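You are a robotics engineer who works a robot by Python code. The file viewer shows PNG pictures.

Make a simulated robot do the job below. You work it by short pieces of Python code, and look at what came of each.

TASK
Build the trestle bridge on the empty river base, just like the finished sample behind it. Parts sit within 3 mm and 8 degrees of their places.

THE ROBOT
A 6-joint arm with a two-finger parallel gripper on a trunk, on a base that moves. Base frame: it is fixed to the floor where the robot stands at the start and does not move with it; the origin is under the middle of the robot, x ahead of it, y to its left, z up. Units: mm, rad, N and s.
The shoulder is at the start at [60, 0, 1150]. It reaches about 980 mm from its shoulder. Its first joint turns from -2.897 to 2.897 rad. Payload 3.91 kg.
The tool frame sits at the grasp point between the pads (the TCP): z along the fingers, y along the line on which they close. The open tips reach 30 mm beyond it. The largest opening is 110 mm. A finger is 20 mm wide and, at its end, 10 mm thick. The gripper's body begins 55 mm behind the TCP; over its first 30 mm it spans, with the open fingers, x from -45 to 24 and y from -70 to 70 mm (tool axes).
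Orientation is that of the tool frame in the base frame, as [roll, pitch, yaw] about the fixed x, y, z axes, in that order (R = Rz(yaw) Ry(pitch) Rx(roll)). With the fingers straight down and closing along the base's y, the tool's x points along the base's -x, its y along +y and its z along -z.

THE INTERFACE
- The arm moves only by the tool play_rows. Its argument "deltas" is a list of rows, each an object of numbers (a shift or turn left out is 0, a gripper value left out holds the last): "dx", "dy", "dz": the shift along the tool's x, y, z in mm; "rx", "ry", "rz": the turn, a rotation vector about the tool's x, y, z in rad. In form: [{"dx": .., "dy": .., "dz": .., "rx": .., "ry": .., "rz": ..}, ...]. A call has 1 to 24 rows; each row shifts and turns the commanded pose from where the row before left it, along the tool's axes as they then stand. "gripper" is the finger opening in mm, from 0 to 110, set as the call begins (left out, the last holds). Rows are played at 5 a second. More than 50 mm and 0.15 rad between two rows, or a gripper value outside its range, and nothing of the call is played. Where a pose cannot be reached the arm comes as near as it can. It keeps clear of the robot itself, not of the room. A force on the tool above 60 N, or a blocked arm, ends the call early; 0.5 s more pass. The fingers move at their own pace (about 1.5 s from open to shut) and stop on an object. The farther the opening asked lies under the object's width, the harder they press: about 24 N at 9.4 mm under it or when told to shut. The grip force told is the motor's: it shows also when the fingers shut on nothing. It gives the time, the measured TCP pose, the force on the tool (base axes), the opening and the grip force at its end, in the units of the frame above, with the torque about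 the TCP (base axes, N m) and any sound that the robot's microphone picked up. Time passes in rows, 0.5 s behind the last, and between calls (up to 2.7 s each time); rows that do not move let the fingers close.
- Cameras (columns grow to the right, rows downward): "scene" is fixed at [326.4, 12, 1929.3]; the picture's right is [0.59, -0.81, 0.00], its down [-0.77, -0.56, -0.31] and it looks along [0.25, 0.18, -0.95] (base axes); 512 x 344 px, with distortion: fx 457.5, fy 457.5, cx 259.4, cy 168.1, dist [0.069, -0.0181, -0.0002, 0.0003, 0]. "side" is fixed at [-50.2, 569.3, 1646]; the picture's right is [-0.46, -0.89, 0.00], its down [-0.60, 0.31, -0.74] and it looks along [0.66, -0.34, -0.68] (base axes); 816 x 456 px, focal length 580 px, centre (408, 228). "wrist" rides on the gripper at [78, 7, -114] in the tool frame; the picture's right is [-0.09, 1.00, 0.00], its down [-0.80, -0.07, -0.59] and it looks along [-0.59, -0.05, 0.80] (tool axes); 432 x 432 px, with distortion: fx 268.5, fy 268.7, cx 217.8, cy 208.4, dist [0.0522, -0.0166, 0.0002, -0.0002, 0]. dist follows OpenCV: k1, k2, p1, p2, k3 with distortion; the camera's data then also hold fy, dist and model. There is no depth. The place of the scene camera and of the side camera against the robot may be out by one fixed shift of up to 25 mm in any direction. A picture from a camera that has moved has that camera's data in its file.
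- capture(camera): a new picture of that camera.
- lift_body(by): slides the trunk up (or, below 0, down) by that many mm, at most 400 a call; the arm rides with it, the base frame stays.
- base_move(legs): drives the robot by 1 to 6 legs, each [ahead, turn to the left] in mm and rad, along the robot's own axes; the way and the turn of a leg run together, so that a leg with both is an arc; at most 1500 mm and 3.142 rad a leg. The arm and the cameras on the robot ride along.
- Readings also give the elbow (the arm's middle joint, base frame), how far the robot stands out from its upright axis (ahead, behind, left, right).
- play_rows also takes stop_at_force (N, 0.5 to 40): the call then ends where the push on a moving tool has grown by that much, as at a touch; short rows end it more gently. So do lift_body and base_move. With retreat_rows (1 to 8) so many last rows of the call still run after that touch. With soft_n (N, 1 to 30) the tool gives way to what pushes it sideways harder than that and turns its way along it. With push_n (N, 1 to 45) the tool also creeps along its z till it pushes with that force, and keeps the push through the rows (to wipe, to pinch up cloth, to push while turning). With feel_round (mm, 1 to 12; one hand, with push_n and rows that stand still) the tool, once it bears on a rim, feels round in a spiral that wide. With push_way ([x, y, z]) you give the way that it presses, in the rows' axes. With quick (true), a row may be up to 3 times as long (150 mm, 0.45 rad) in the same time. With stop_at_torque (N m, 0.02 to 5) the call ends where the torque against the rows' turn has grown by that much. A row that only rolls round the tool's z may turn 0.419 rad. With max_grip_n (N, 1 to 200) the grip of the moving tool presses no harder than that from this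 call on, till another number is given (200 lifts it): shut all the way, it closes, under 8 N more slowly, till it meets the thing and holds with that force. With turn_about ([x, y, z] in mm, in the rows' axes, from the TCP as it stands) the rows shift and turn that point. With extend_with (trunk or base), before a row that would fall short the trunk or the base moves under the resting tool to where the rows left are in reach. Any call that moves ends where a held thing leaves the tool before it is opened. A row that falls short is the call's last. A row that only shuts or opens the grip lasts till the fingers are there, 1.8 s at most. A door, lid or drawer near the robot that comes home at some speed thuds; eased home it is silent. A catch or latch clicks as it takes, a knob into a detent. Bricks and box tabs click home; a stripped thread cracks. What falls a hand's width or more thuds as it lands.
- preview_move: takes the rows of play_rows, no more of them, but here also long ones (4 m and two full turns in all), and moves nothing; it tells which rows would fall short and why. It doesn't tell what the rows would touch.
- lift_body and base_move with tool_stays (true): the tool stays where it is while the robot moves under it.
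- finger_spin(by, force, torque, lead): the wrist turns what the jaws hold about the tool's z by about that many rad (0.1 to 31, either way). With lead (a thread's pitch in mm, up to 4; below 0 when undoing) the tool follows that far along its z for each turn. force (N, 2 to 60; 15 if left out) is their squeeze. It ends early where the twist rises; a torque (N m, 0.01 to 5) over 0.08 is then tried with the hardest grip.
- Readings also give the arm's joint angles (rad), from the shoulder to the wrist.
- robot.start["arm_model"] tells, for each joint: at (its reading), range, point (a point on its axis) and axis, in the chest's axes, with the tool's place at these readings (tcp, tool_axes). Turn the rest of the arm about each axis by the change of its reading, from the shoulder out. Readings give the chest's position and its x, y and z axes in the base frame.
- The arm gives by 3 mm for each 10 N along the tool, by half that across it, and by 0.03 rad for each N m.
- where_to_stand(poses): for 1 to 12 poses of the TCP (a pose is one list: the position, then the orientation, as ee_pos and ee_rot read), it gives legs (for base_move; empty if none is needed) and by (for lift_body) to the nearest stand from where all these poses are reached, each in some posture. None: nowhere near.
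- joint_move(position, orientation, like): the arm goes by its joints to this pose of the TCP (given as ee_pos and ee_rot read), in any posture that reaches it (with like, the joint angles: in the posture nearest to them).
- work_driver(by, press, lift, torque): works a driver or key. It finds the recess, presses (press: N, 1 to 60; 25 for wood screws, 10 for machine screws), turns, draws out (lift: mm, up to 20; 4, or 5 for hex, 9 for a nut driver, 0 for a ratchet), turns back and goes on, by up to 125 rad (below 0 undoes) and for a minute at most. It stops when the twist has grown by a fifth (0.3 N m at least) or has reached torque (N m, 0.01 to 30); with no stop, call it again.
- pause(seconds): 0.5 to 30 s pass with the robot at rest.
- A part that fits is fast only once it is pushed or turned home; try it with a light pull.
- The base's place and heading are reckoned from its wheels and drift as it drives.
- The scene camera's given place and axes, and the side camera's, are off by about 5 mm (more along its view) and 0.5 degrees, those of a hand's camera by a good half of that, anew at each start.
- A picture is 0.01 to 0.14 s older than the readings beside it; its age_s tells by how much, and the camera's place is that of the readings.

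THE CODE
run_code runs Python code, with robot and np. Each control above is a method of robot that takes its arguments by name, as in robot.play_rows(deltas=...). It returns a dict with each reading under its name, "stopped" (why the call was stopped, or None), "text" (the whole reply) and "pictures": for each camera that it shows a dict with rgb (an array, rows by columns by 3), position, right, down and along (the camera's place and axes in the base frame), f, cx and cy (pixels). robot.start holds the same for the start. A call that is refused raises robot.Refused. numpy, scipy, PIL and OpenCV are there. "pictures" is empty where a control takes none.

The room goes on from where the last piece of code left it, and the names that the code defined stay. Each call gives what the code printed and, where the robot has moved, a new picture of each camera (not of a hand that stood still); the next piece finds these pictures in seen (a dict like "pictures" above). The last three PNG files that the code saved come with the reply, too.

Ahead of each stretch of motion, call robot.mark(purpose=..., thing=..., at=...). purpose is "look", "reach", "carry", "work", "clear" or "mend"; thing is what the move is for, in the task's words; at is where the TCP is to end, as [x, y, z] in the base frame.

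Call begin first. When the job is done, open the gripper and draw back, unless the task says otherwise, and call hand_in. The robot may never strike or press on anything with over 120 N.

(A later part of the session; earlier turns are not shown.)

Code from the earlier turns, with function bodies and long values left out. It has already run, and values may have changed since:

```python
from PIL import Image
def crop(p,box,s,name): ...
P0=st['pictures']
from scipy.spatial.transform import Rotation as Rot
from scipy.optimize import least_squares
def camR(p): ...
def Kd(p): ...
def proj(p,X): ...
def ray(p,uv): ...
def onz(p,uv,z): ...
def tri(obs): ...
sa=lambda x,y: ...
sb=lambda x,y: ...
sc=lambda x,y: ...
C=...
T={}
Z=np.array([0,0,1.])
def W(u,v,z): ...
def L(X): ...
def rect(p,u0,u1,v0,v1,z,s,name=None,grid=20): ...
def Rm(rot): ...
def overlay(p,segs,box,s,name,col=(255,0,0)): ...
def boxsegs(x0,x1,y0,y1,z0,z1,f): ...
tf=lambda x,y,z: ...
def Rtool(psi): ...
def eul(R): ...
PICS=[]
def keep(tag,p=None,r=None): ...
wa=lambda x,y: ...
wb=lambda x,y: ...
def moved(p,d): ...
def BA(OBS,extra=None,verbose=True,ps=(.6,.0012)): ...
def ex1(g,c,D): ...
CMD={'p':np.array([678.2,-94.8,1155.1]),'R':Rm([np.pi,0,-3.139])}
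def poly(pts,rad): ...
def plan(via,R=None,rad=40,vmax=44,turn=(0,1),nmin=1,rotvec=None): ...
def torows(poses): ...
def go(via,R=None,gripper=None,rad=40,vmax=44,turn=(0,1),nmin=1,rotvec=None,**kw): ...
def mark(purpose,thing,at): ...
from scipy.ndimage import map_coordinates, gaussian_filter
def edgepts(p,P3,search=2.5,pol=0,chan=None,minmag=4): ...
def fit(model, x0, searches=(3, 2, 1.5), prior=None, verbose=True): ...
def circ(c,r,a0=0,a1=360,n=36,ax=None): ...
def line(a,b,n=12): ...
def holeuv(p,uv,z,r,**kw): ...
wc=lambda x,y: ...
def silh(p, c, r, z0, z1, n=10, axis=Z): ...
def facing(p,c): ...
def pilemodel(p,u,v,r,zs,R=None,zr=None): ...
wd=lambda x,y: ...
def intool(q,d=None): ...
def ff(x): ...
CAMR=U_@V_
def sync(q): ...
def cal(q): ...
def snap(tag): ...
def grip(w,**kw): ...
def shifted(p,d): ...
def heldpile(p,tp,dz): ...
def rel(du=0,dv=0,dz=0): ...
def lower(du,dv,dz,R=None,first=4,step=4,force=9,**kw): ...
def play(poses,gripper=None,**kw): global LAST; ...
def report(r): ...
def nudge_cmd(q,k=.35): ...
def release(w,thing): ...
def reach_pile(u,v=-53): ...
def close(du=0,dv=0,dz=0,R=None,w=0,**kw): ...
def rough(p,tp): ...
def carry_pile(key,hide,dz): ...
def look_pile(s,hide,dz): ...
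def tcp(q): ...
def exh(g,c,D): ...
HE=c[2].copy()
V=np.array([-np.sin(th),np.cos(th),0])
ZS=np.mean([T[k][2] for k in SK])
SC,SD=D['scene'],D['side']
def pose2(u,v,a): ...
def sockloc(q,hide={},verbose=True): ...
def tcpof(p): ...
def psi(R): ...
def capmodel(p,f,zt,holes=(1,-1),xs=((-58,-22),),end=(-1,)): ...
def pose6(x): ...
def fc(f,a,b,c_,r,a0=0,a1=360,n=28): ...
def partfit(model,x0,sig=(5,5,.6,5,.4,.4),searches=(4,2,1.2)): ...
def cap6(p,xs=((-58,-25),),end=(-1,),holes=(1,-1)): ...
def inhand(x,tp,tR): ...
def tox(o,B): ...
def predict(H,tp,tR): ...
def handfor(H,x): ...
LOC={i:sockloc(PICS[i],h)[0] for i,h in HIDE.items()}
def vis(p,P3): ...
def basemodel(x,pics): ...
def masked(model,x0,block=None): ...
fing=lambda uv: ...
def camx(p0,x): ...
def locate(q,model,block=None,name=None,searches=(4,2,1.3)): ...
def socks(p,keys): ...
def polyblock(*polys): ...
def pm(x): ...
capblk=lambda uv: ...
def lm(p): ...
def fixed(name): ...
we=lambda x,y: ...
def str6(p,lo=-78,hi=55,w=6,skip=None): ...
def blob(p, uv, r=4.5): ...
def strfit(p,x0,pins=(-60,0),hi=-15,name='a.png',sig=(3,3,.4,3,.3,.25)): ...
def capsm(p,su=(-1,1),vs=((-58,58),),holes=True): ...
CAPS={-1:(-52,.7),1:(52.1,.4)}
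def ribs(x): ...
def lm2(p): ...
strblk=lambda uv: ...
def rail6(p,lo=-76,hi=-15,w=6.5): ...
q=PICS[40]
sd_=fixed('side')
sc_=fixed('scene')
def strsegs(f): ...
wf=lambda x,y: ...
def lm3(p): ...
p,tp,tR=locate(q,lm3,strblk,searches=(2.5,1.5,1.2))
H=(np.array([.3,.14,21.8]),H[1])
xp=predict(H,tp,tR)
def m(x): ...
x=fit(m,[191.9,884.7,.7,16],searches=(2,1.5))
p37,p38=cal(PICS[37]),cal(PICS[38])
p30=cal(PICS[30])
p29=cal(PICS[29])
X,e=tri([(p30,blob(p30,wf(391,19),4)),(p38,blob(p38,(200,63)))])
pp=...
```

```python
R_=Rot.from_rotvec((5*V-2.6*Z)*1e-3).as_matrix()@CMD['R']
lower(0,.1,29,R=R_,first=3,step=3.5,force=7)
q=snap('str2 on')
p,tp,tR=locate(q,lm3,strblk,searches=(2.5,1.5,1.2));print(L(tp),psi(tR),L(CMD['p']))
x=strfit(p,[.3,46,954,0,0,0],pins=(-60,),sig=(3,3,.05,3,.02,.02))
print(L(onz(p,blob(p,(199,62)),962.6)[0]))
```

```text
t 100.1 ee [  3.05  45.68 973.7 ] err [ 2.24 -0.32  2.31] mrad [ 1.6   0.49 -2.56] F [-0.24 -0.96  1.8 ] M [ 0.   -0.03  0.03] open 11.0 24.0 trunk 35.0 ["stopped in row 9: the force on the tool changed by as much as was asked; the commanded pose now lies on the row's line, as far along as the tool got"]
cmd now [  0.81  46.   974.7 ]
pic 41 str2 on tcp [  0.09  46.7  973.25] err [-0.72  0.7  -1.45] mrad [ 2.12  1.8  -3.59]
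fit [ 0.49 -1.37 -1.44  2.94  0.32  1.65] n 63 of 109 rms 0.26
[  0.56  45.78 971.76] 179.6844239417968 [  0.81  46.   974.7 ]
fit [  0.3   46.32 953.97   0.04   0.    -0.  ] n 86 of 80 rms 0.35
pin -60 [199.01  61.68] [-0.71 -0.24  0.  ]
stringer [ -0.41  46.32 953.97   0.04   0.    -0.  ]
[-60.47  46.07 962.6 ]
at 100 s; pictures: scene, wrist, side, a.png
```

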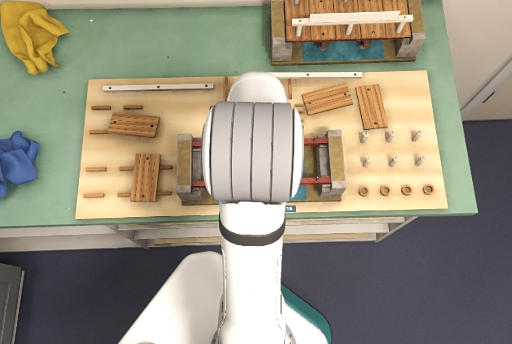

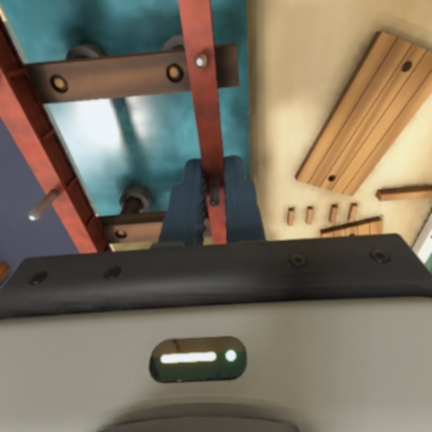

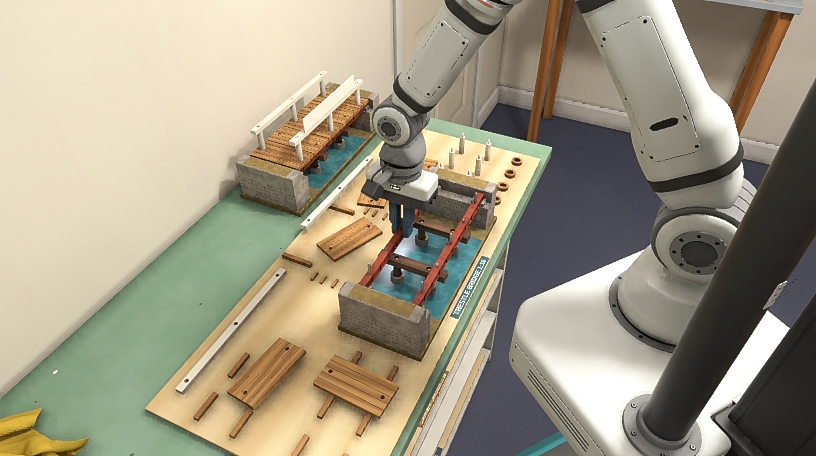

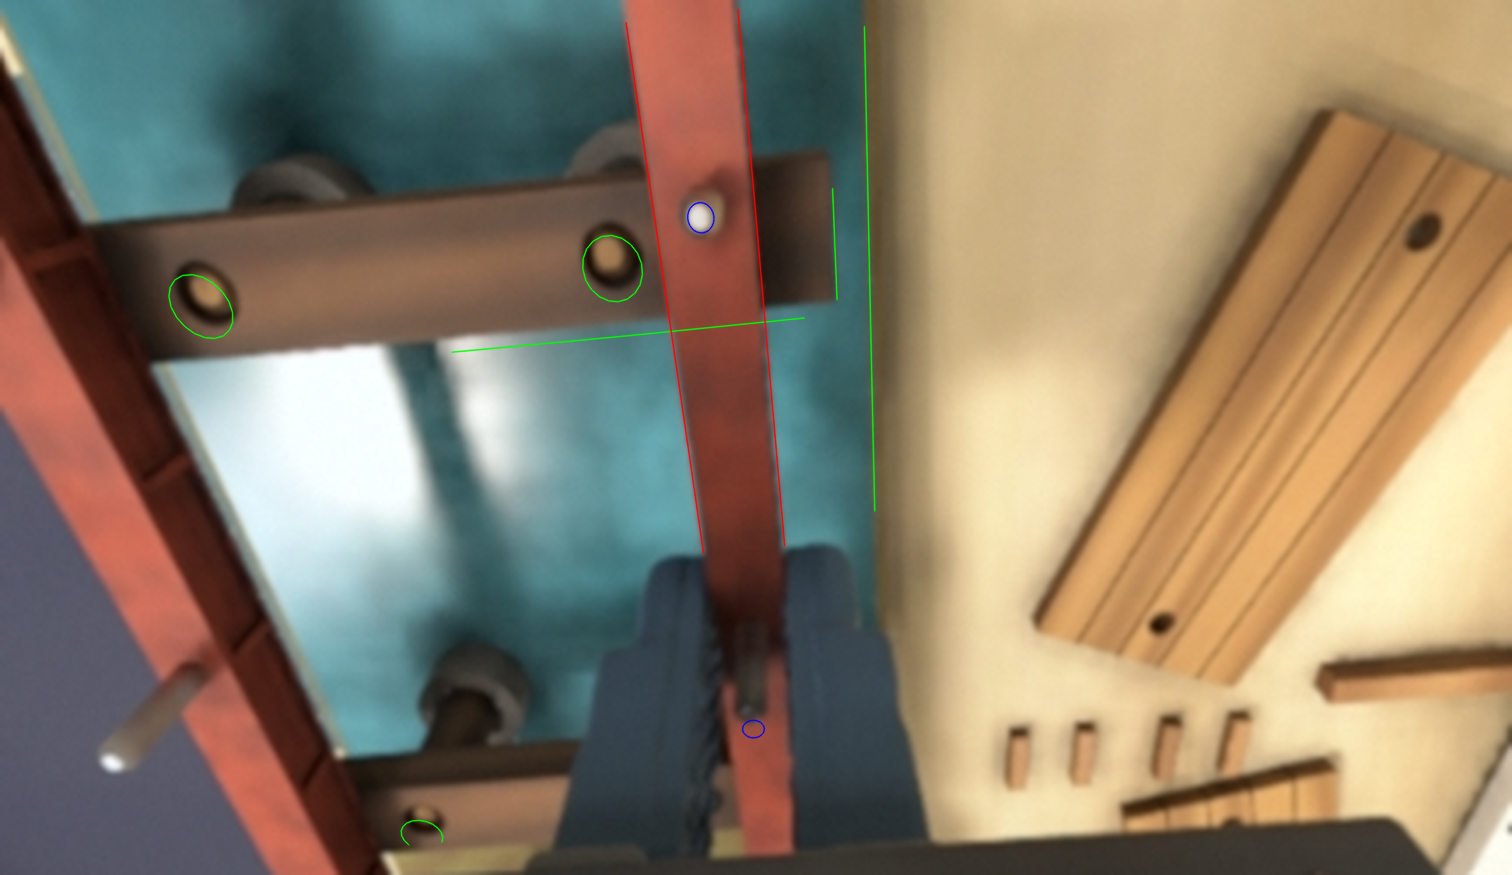

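```python
def score(M):
    S=0
    for m_ in M:
        p,P3=m_[:2];kw=m_[2] if len(m_)>2 else {}
        uv=proj(p,P3);t=np.gradient(uv,axis=0);t/=np.linalg.norm(t,axis=1)[:,None]+1e-9;n=np.c_[t[:,1],-t[:,0]]
        g=np.stack([map_coordinates(f,(uv+.8*n)[:,::-1].T,order=1,mode='nearest')-map_coordinates(f,(uv-.8*n)[:,::-1].T,order=1,mode='nearest') for f in p['_f']],-1)
        if kw.get('chan') is not None:v=g@np.array(kw['chan'],float);v=v*kw['pol'] if kw.get('pol') else abs(v)
        elif kw.get('pol'):v=g.mean(1)*kw['pol']
        else:v=np.linalg.norm(g,axis=1)/1.73
        S+=np.sqrt(np.clip(v,0,None)).sum()
    return S
def locate(q,model,block=None,searches=(2,1.5,1.2),rng=3):
    p0=cal(q);edgepts(p0,circ(W(0,0,ZS),5))
    mm=masked(lambda x:model(camx(p0,x)),np.zeros(6),block)
    G=[np.array([a,b,0,0,0,0.]) for a in np.arange(-rng,rng+.1,.6) for b in np.arange(-rng,rng+.1,.6)]
    x0=max(G,key=lambda x:score(mm(x)))
    x=fit(mm,x0,searches=searches,prior=lambda x:np.r_[x[:3]/.8,x[3:]/1.2]*.25)
    p=camx(p0,x);p['segs']=[(k[1],(0,255,0)) for k in mm(x)];return (p,)+tcpof(p)
p,tp,tR=locate(q,lm3,strblk);print(L(tp),psi(tR),L(CMD['p']))
x=strfit(p,[2,46,954,0,0,0],pins=(-60,),sig=(3,3,.05,3,.02,.02))
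print('far short pin',L(onz(p,blob(p,(199,62)),962.6)[0]),'near long pin',L(onz(p,blob(p,wf(113,761),3.5),979.2)[0]))
```

```text
fit [ 0.93 -0.72  1.18 -1.33 -4.26  1.09] n 114 of 109 rms 0.21
[  1.51  45.9  974.77] 179.6512512792103 [  0.81  46.   974.7 ]
fit [  2.    46.11 954.    -0.09  -0.     0.  ] n 85 of 80 rms 0.29
pin -60 [199.01  61.68] [-1.04 -0.24 -0.  ]
stringer [  0.96  46.11 954.    -0.09  -0.     0.  ]
far short pin [-59.1   45.99 962.6 ] near long pin [  0.22 -45.98 979.2 ]
at 100 s; pictures: a.png
```

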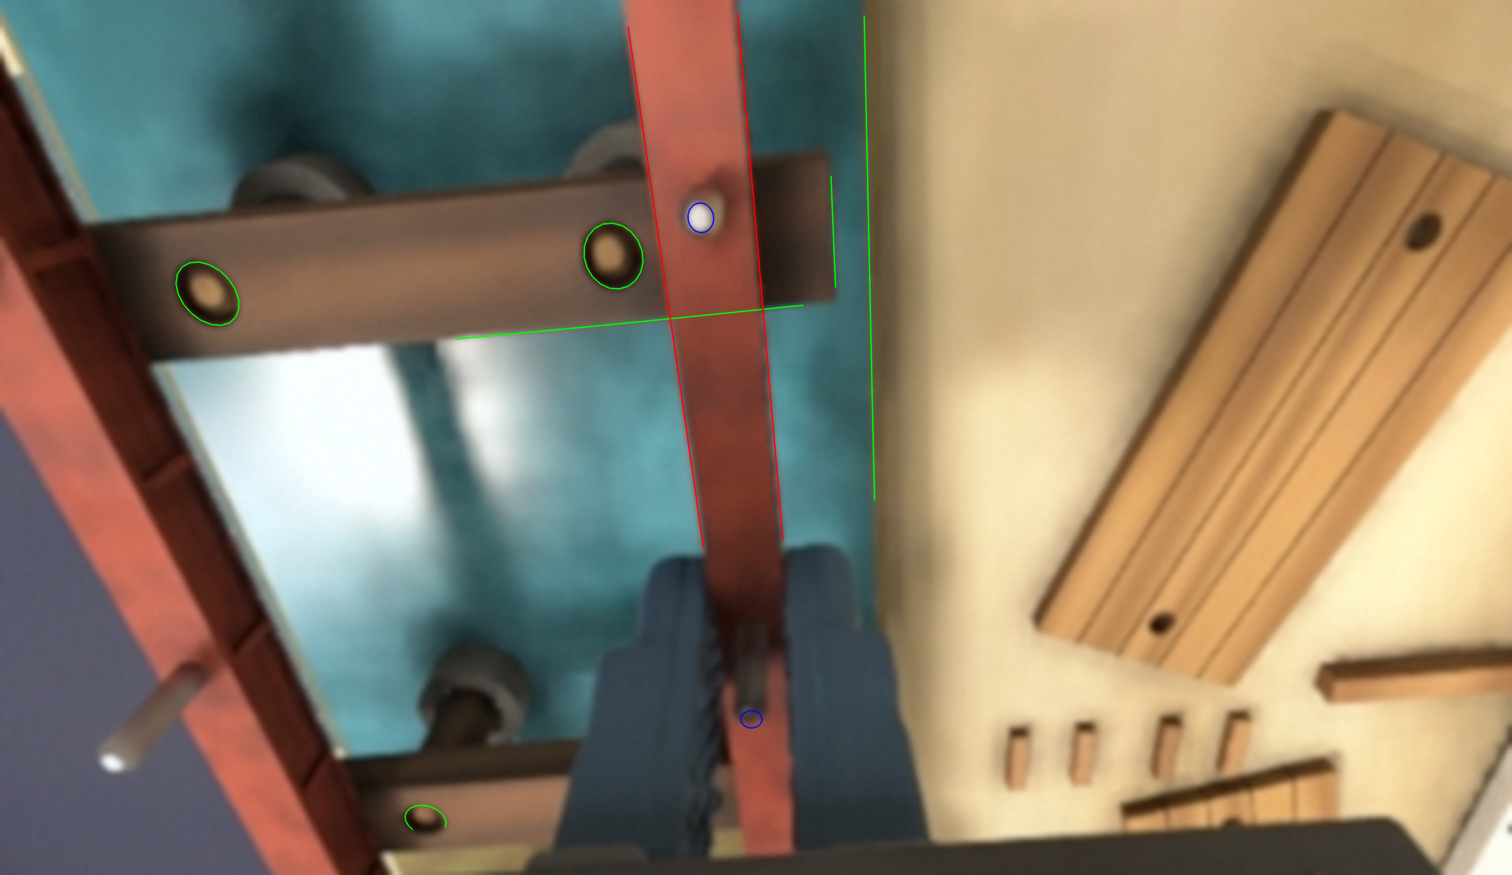

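```python
LOC[41]=p
HE[3:]+=-CAMR@np.array([.0005,-.002,0])
PL=dict(L=59,w=29,h=46,r=3.3,t=8.5)
def plank6(p,d=None,parts='hse',xr=(-54,54),thick=False):
    d=d or PL
    def m(f):
        M=[]
        if 'h' in parts:M+=[(p,fc(f,s*d['h'],0,0,d['r'],n=20),dict(pol=-1)) for s in(1,-1)]
        cam=f.B.T@(p['position']-f.o)
        if 's' in parts:
            for s in(1,-1):
                M+=[(p,line(f(xr[0],s*d['w'],0),f(xr[1],s*d['w'],0),30))]
                if thick and s*cam[1]>d['w']+40:M+=[(p,line(f(xr[0],s*d['w'],-d['t']),f(xr[1],s*d['w'],-d['t']),30),dict(chan=[.33,.33,.33]))]
        if 'e' in parts:M+=[(p,line(f(s*d['L'],-25,0),f(s*d['L'],25,0),16)) for s in(1,-1)]
        return M
    return m
def pl0(k):
    a,b=L(T[k+'a']),L(T[k+'b']);c_=(a+b)/2;return [c_[0],c_[1],c_[2],np.degrees(np.arctan2(b[1]-a[1],b[0]-a[0])),0,0]
for k in'12345':print(k,np.array(pl0('pl'+k)))
def m(x):
    d=dict(L=x[6],w=x[7],h=x[8],r=x[9],t=x[10]);return sum([plank6(pp,d,thick=True)(pose6(np.r_[x[:4],0,0])) for pp in(LOC[40],LOC[41],LOC[31])],[])
x0=np.r_[pl0('pl3'),59,29,46,3.3,8.5]
mm=masked(m,x0);x=fit(mm,x0,searches=(3,2,1.3),prior=lambda x:x[4:6])
overlay(LOC[40],[k[1] for k in mm(x) if k[0] is LOC[40]],(260,10,432,250),5,'a.png')
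PL=dict(L=x[6],w=x[7],h=x[8],r=x[9],t=x[10]);PP={3:np.r_[x[:4],0,0]}
p37,p38,p30,p29=[cal(PICS[i]) for i in(37,38,30,29)]
Image.fromarray(np.concatenate([np.array(Image.fromarray(PICS[i]['rgb'][0:250,0:170]).resize((680,1000),Image.LANCZOS)) for i in(29,38)],1)).save('b.png')
Image.fromarray(np.concatenate([rect(P0s,-420,-200,80,200,884,4,None,20) for P0s in(sc_,sd_)],0)).save('c.png')
```

```text
1 [-269.92   -6.32  884.66  -93.64    0.      0.  ]
2 [-305.26  128.82  883.97   -8.73    0.      0.  ]
3 [ 12.57 162.81 876.85 -23.15   0.     0.  ]
4 [171.2  185.79 876.78  12.92   0.     0.  ]
5 [279.6  161.49 876.85 -83.99   0.     0.  ]
fit [ 13.24 164.15 874.56 -23.13   0.     0.    58.38  29.4   46.38   3.1    7.  ] n 365 of 367 rms 0.23
at 100 s; pictures: a.png, b.png, c.png
```

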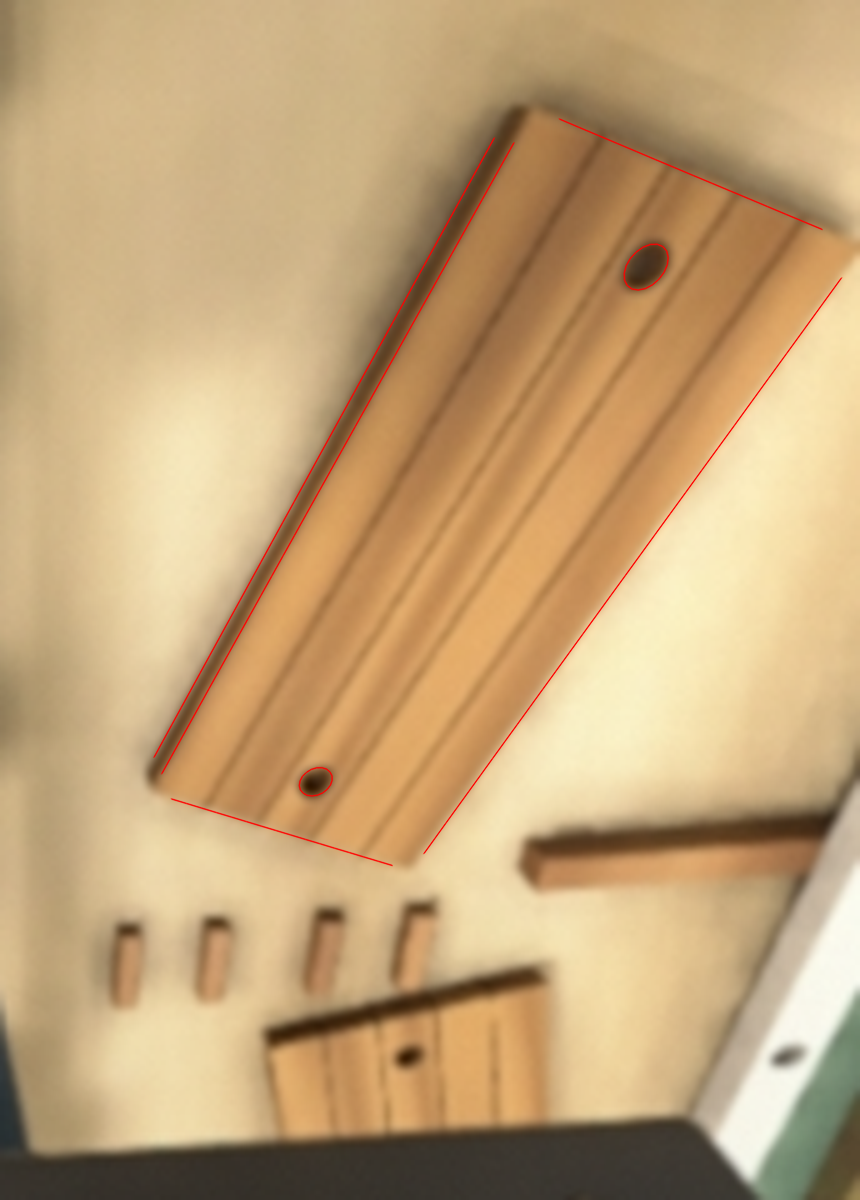

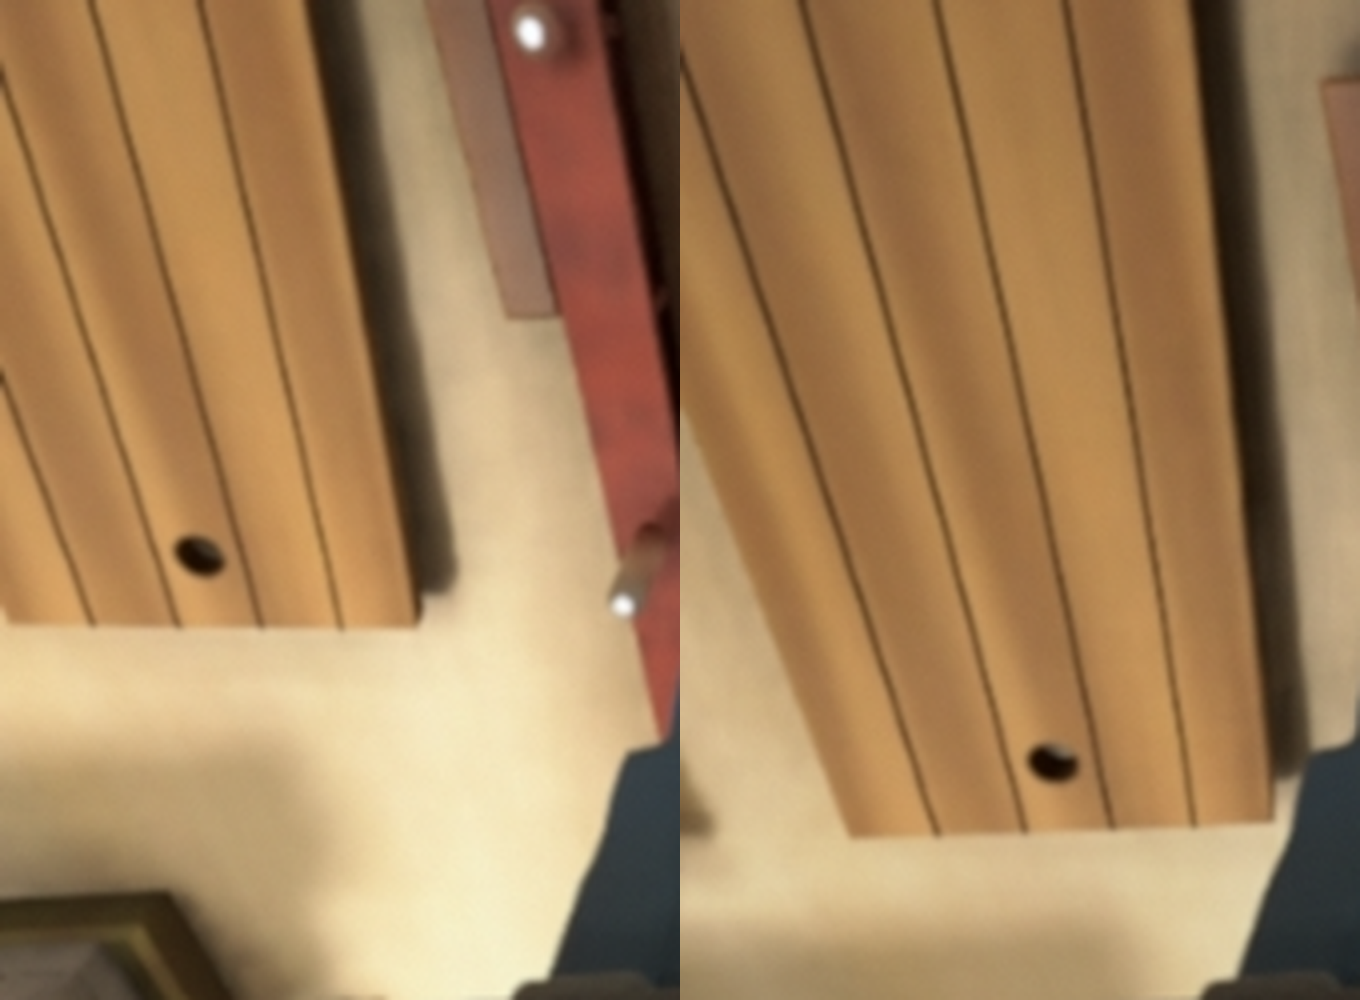

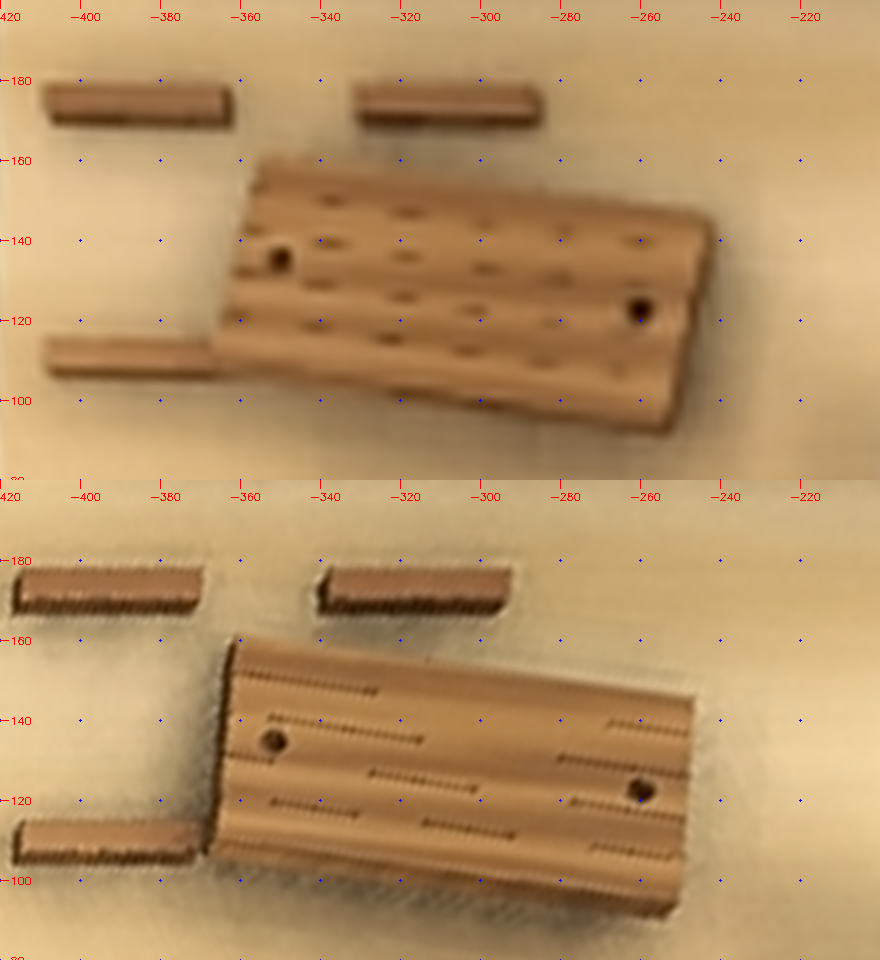

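```python
PL=dict(L=57.95,w=29.2,h=46,r=3.08,t=7.5)
def m(x):return sum([plank6(pp,parts='hse')(pose6(x)) for pp in(LOC[40],LOC[41],LOC[31])],[])
x0=np.r_[12.6,163,876.5,-23.13,0,0];PP[3]=fit(masked(m,x0),x0,searches=(2,1.3),prior=lambda x:x[4:6]*10)
# start values for the tilted plank from picked corners and holes
wg=lambda x,y:(x/4-.5,y/4-.5)
pk=[(p29,(46,0),wg(199,556)),(p29,(57.95,29.2),wg(417,627)),(p29,(57.95,-29.2),wg(8,623)),(p38,(46,0),wg(1053-680,762)),(p38,(57.95,29.2),wg(1273-680,821)),(p38,(57.95,-29.2),wg(851-680,837)),
    (sc_,(46,0),C['pl2b'][0]),(sc_,(-46,0),C['pl2a'][0]),(sd_,(46,0),C['pl2b'][1]),(sd_,(-46,0),C['pl2a'][1])]
s=least_squares(lambda x:np.concatenate([proj(a,pose6(x)(*b,0))[0]-np.array(c_) for a,b,c_ in pk]),np.array(pl0('pl2')));print(s.x,s.fun)
def m(x):
    M=[]
    for j,pp in enumerate((p29,p38,p37)):
        f=pose6(x[:6]+np.r_[x[6+3*j:9+3*j],0,0,0]);M+=plank6(pp)(f)
    return M+plank6(sc_,parts='h')(pose6(x[:6]))+plank6(sd_,parts='hse')(pose6(x[:6]))
x0=np.r_[s.x,np.zeros(9)];mm=masked(m,x0);x=fit(mm,x0,searches=(2.5,1.5),prior=lambda x:x[6:]*.5);PP[2]=x[:6]
f=pose6(PP[2]);print('corners',[L(f(a*58,b*29.2,-7.5)) for a in(1,-1) for b in(1,-1)])
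overlay(p38,[k[1] for k in mm(x) if k[0] is p38],(0,0,170,250),4,'a.png')
ssd=dict(SD);ssd.pop('_f',None);ssd['rgb']=P0['side']['rgb'];ssc=dict(SC);ssc.pop('_f',None);ssc['rgb']=P0['scene']['rgb']
for k in(1,4,5):
    x0=np.array(pl0('pl%d'%k));PP[k]=fit(lambda x:plank6(ssc,parts='hs')(pose6(x))+plank6(ssd,parts='h')(pose6(x)),x0,searches=(1,),prior=lambda x:np.r_[(x[2]-x0[2])*3,x[4:6]*10])
overlay(ssd,[k[1] for k in plank6(ssd)(pose6(PP[2]))+plank6(ssd)(pose6(PP[1]))],(215,325,410,440),8,'b.png');
```

```text
fit [ 12.59 163.34 876.16 -23.22   0.01  -0.  ] n 293 of 293 rms 0.26
[-305.06  128.01  883.39   -9.06  -10.22    0.6 ] [-0.5  -1.   -0.62 -0.55 -0.52 -0.81  1.09  0.8   0.53  0.62  0.53  0.82  0.28  0.86 -0.03  0.13  0.77  0.92  0.22 -0.37]
fit [-305.31  129.15  883.08   -8.7    -9.92   -1.23    0.28   -0.19    0.45   -0.25   -1.58   -1.      0.37   -0.1    -0.25] n 234 of 228 rms 0.22
corners [array([-243.57,  147.49,  871.91]), array([-252.49,   90.66,  881.97]), array([-358.21,  165.04,  869.42]), array([-367.13,  108.21,  879.47])]
fit [-270.14   -6.51  884.65  -93.71    0.     -0.01] n 136 of 140 rms 0.25
fit [171.42 186.22 876.41  13.41  -0.     0.  ] n 123 of 140 rms 0.25
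fit [279.59 161.71 876.09 -84.6   -0.    -0.  ] n 134 of 140 rms 0.29
at 100 s; pictures: a.png, b.png
```

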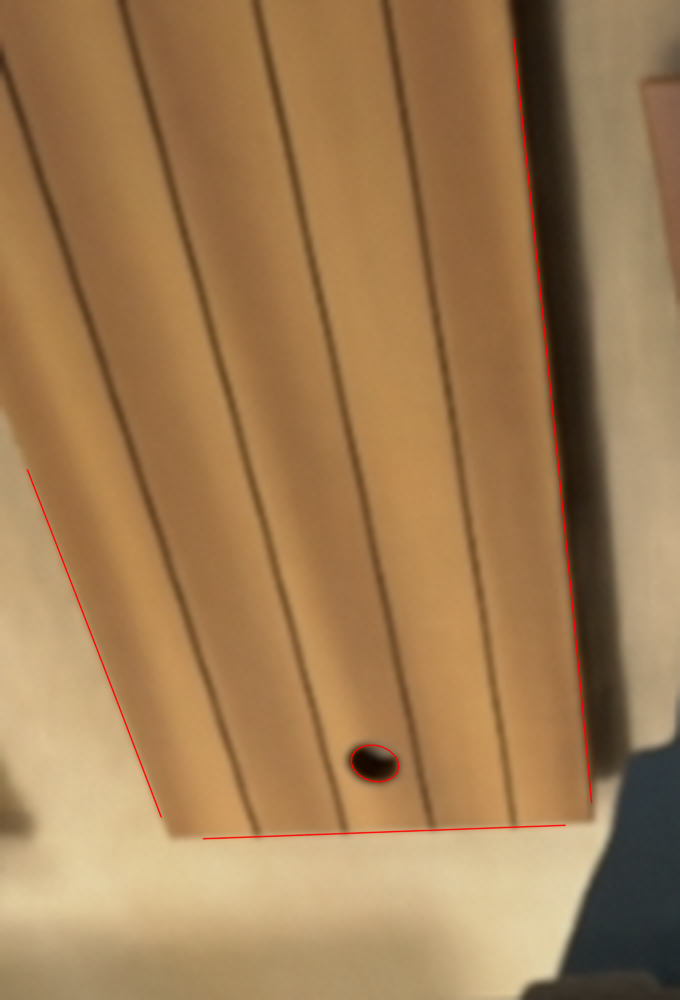

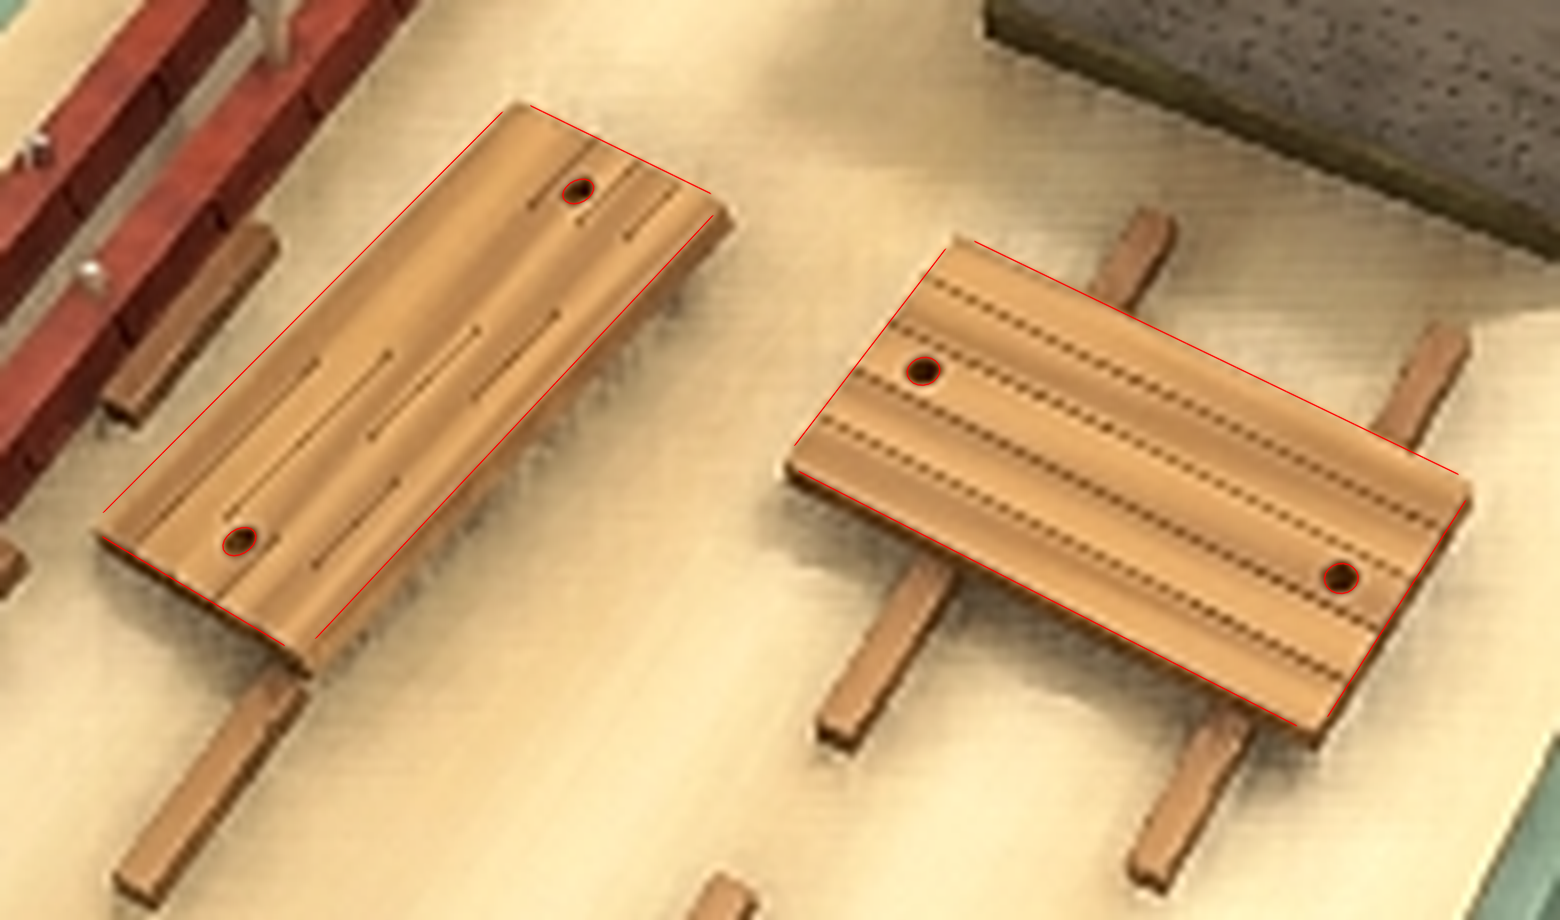

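```python
def graspat(x,off,depth,flip=False):
    # tool pose on a plank: camera toward the plank's -x (or +x when flipped), tips 'depth' under its top
    f=pose6(x);s=-1 if flip else 1
    tx=-s*f.B[:,0];tz=-f.B[:,2];R=np.c_[tx,np.cross(tz,tx),tz]
    return f(s*off,0,30-depth),R
release(19.5,'stringer')
G,RG=graspat(PP[2],20,6);pre=G-20*RG[:,2];a=L(CMD['p']);b=L(G-110*RG[:,2]);print(L(G),psi(RG))
mark('reach','deck plank',G)
go([W(a[0],a[1],1030),W(b[0],b[1],1020),pre],RG,gripper=69,rad=[20,55],turn=(.15,.8))
q=snap('pl2 pre');p=cal(q);tp,tR=tcp(q)
def plankfit(p,x0,sig=(4,4,1.5,3,1,1),block=fing,name='a.png',extra=[],parts='hse'):
    x0=np.array(x0,float);mm=masked(lambda x:plank6(p,parts=parts)(pose6(x)),x0,block);edgepts(p,circ(W(0,0,ZS),5))
    G_=[x0+[a,b,0,0,0,0] for a in np.arange(-3,3.1,.6) for b in np.arange(-3,3.1,.6)];x1=max(G_,key=lambda x:score(mm(x)))
    x=fit(mm,x1,searches=(2.5,1.5,1.2),prior=lambda x:.3*(x-x0)/np.array(sig))
    if name:overlay(p,p.get('segs',[])+[k[1] for k in mm(x)]+extra,(0,0,432,250),3.5,name)
    return x
def fingblk(op):
    w=op/2*1.72
    return lambda uv:(uv[:,1]>146)&(abs(uv[:,0]-213)>w-8)&(abs(uv[:,0]-213)<w+22+(uv[:,1]-146)*.9)
x=plankfit(p,PP[2],block=fingblk(69));G2,RG2=graspat(x,20,6);print('to go',tR.T@(G2-tp),L(G2),L(G),Rot.from_matrix(RG2@RG.T).as_rotvec()*1000)
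```

```text
t 100.6 ee [  3.11  45.76 973.4 ] err [ 2.3  -0.24 -1.3 ] mrad [-0.58  0.5  -2.56] F [-0.22  0.04  0.1 ] M [0.   0.   0.03] open 19.0 0.2 trunk 35.0 ['mean force: [-0.29, 0.11, 0.32]']
[-285.42  130.29  907.14] 171.29669393821806
t 103.7 ee [-282.71  131.52  925.7 ] err [ 2.61 -2.24 -1.14] mrad [0.2  4.51 4.73] F [ 0.39 -0.31 -0.8 ] M [0.01 0.   0.  ] open 68.5 0.0 trunk 35.0 []
pic 42 pl2 pre tcp [-283.63  131.43  925.73] err [ 1.68 -2.33 -1.11] mrad [3.56 0.92 2.78]
fit [-304.2   128.77  881.96   -8.61   -8.73   -1.53] n 117 of 115 rms 0.24
to go [ 0.97  1.26 19.58] [-284.51  129.47  906.21] [-285.42  130.29  907.14] [  5.62 -20.55   2.13]
at 104 s; pictures: scene, wrist, side, a.png
```

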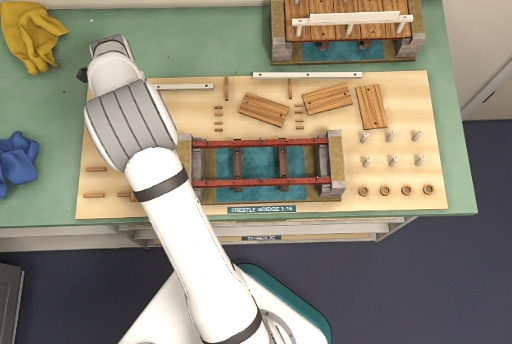

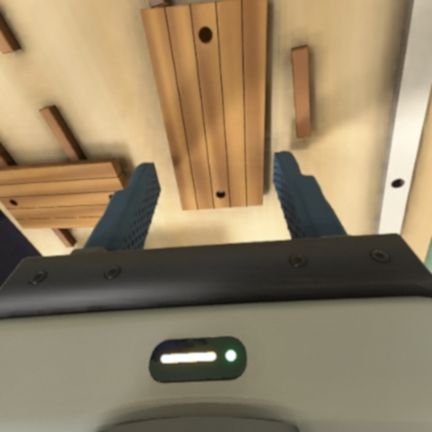

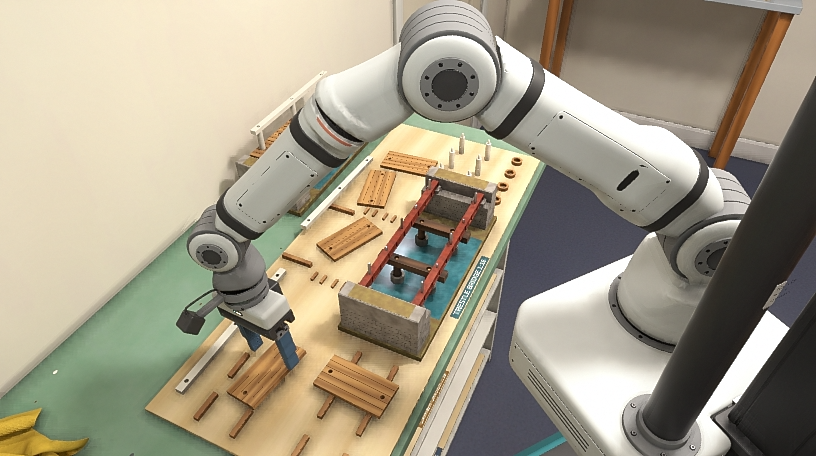

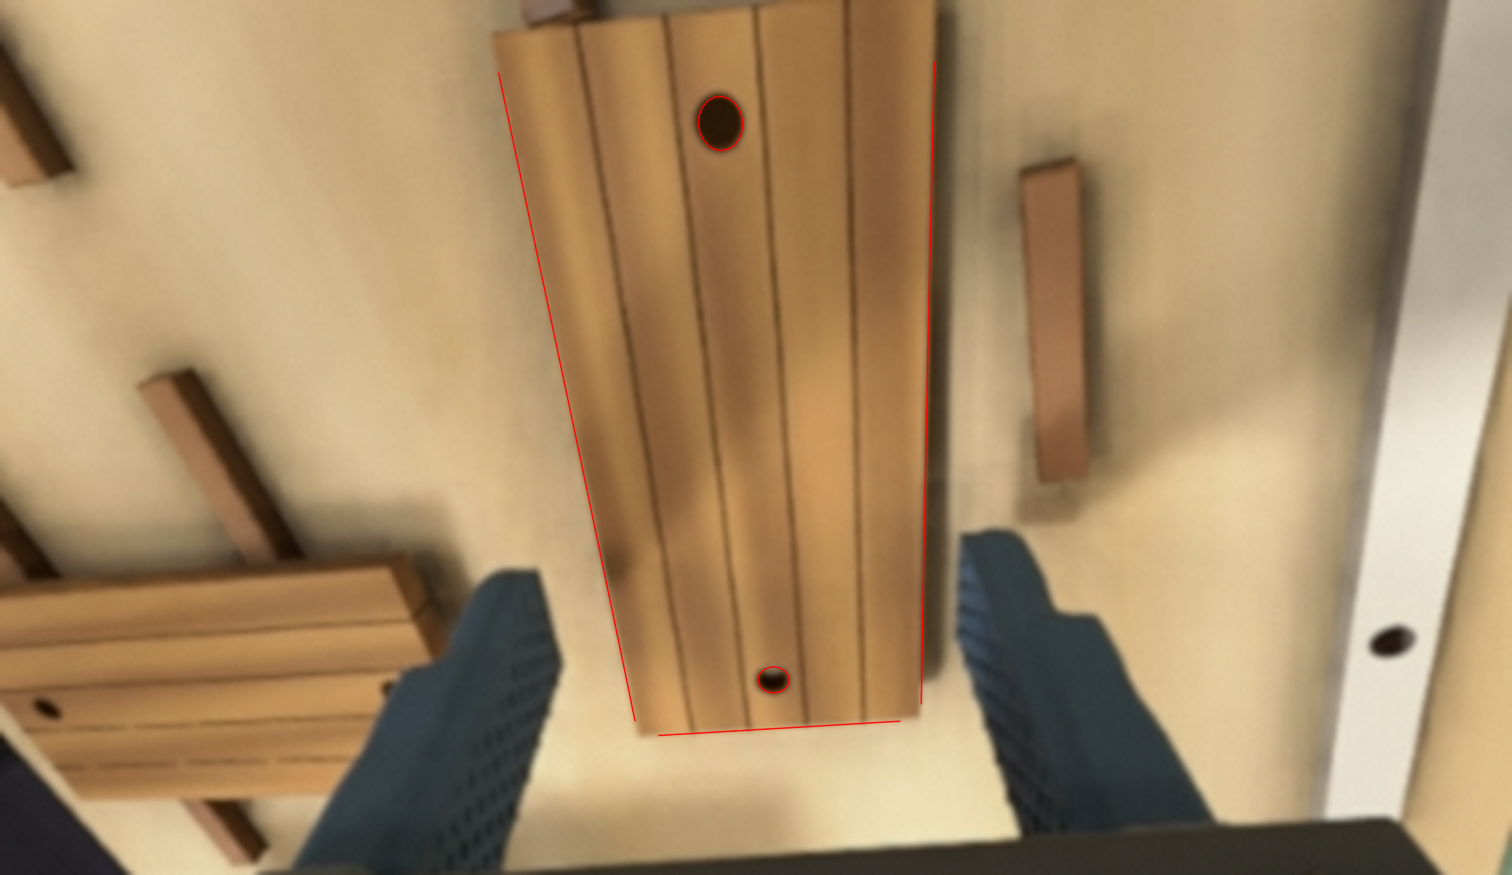

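```python
def approach(G,R,force=6,step=4.5):
    p0=CMD['p'].copy();d=G-p0;ax=R[:,2];n=max(2,int(np.ceil((d@ax)/step)))
    return play([(G-ax*(d@ax)*(1-(i+1)/n),R) for i in range(n)],stop_at_force=force)
xm=(x+PP[2])/2;G,RG=graspat(xm,20,6)
approach(G,RG)
grip(0)
q=snap('pl2 held');p=cal(q);tp,tR=tcp(q)
x=plankfit(p,xm,block=fingblk(58));H=inhand(x,tp,tR);print(H[0],Rot.from_matrix(H[1]).as_euler('xyz',degrees=True))
```

```text
t 105.0 ee [-283.35  130.37  904.8 ] err [ 1.62  0.49 -1.88] mrad [ 2.73 -3.36  4.01] F [-0.28 -1.17  3.5 ] M [ 0.17 -0.03 -0.04] open 68.3 0.1 trunk 35.0 []
t 106.1 ee [-285.04  130.81  904.6 ] err [-0.07  0.92 -2.08] mrad [-0.24 -2.91  0.94] F [ 0.62 -0.99  3.6 ] M [ 0.   -0.03  0.06] open 57.5 24.0 trunk 35.0 ['mean force: [0.58, 0.07, 2.33]']
pic 43 pl2 held tcp [-284.97  130.41  905.5 ] err [-0.    0.53 -1.18] mrad [-0.96 -1.21  1.82]
fit [-306.38  129.38  881.3    -7.89   -9.41   -1.18] n 98 of 100 rms 0.33
[21.62 -0.29 24.03] [179.98  -0.16 179.3 ]
at 106 s; pictures: scene, wrist, side, a.png
```

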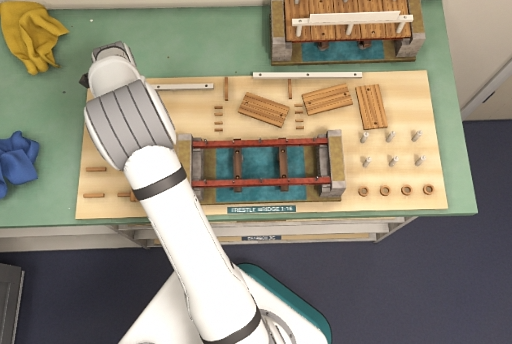

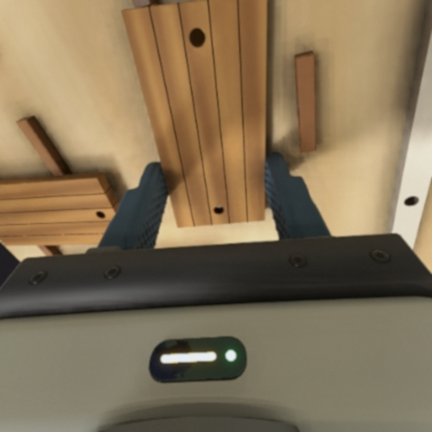

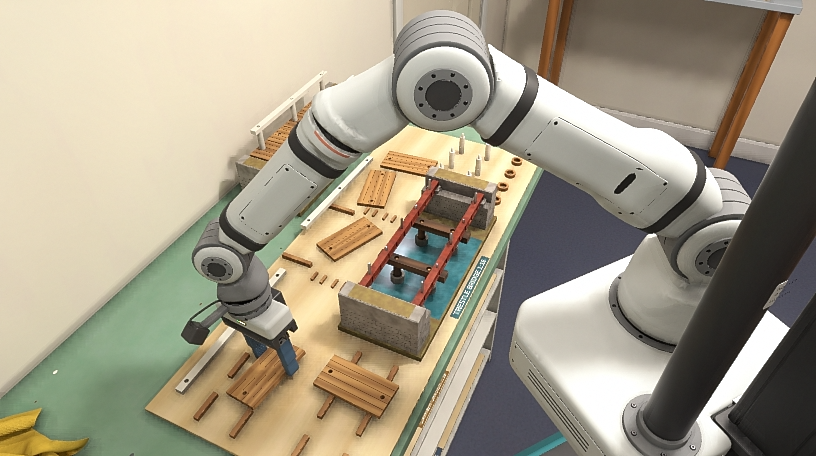

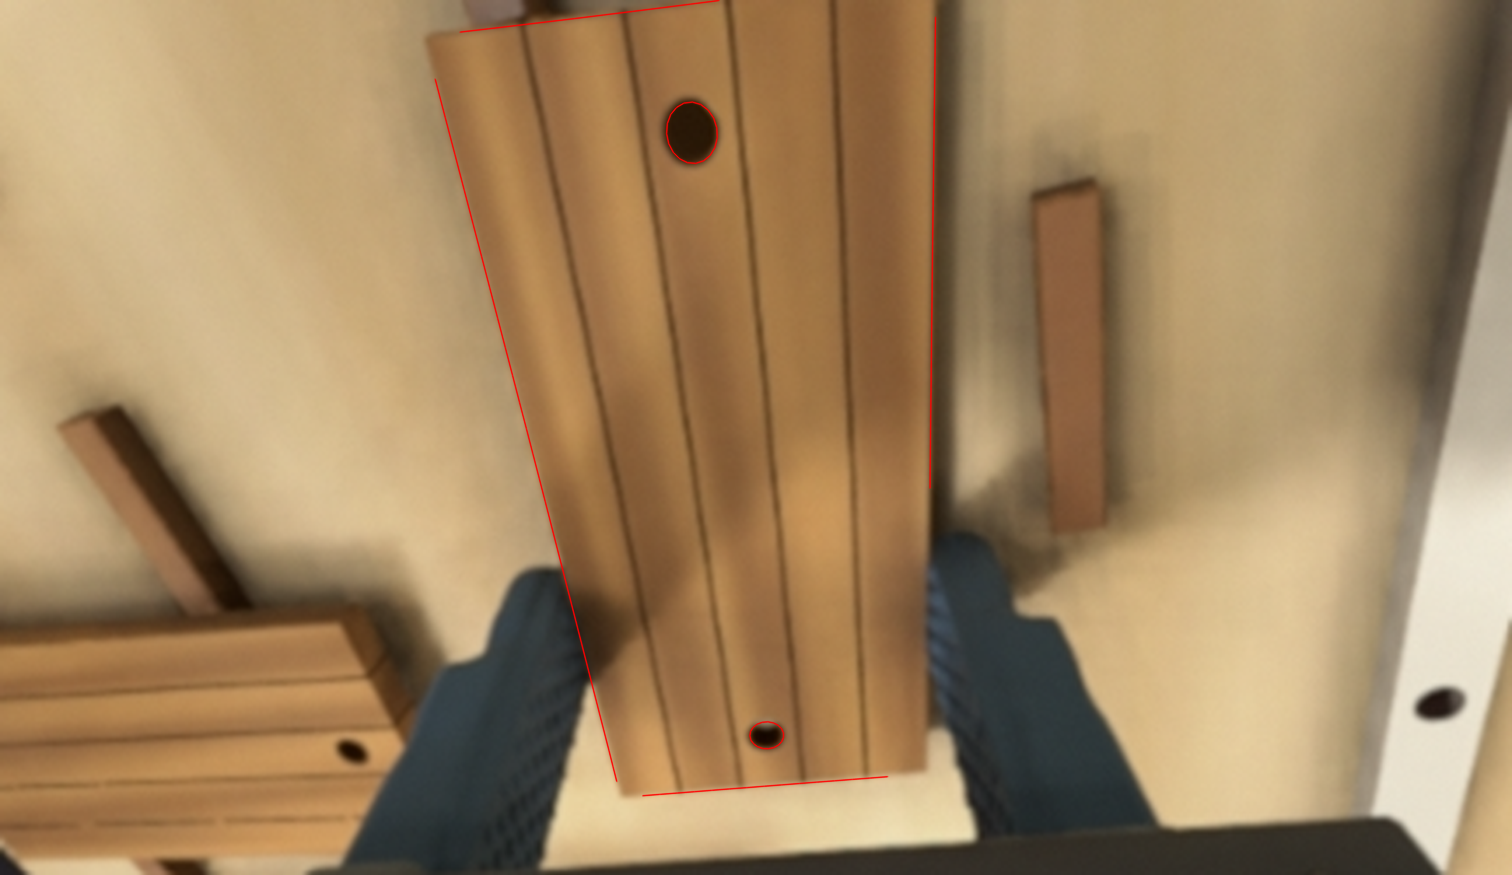

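```python
def carry_plank(u,H,ztop,first=None,ztr=1035,rad=(45,30),turn=(.18,.82),yaw=90.,rotvec=None):
    P_,R_=handfor(H,[u,0,ztop,yaw,0,0]);a=L(CMD['p']);b=L(P_);print('aim',b,psi(R_))
    mark('carry','deck plank',P_-(ztop-962)*Z)
    go([first if first is not None else W(a[0],a[1],ztr),W(b[0],b[1],ztr),P_],R_,rad=list(rad),turn=turn,rotvec=rotvec)
    return snap('plank over')
H=(H[0],Rot.from_euler('xyz',[180,0,179.6],degrees=True).as_matrix())
q=carry_plank(-59.4,H,975,yaw=89.7)
crop(q,(0,0,432,250),3.5,'a.png')
```

```text
aim [-59.43  21.62 999.03] 269.3
t 111.0 ee [-57.79  21.68 996.  ] err [ 1.64  0.06 -3.03] mrad [-4.98  1.65  1.45] F [ 0.49  0.63 -0.2 ] M [ 0.03 -0.01 -0.01] open 57.5 23.9 trunk 35.0 []
pic 44 plank over tcp [-58.35  22.07 997.15] err [ 1.07  0.45 -1.88] mrad [-5.46  3.44  0.11]
at 111 s; pictures: scene, wrist, side, a.png
```

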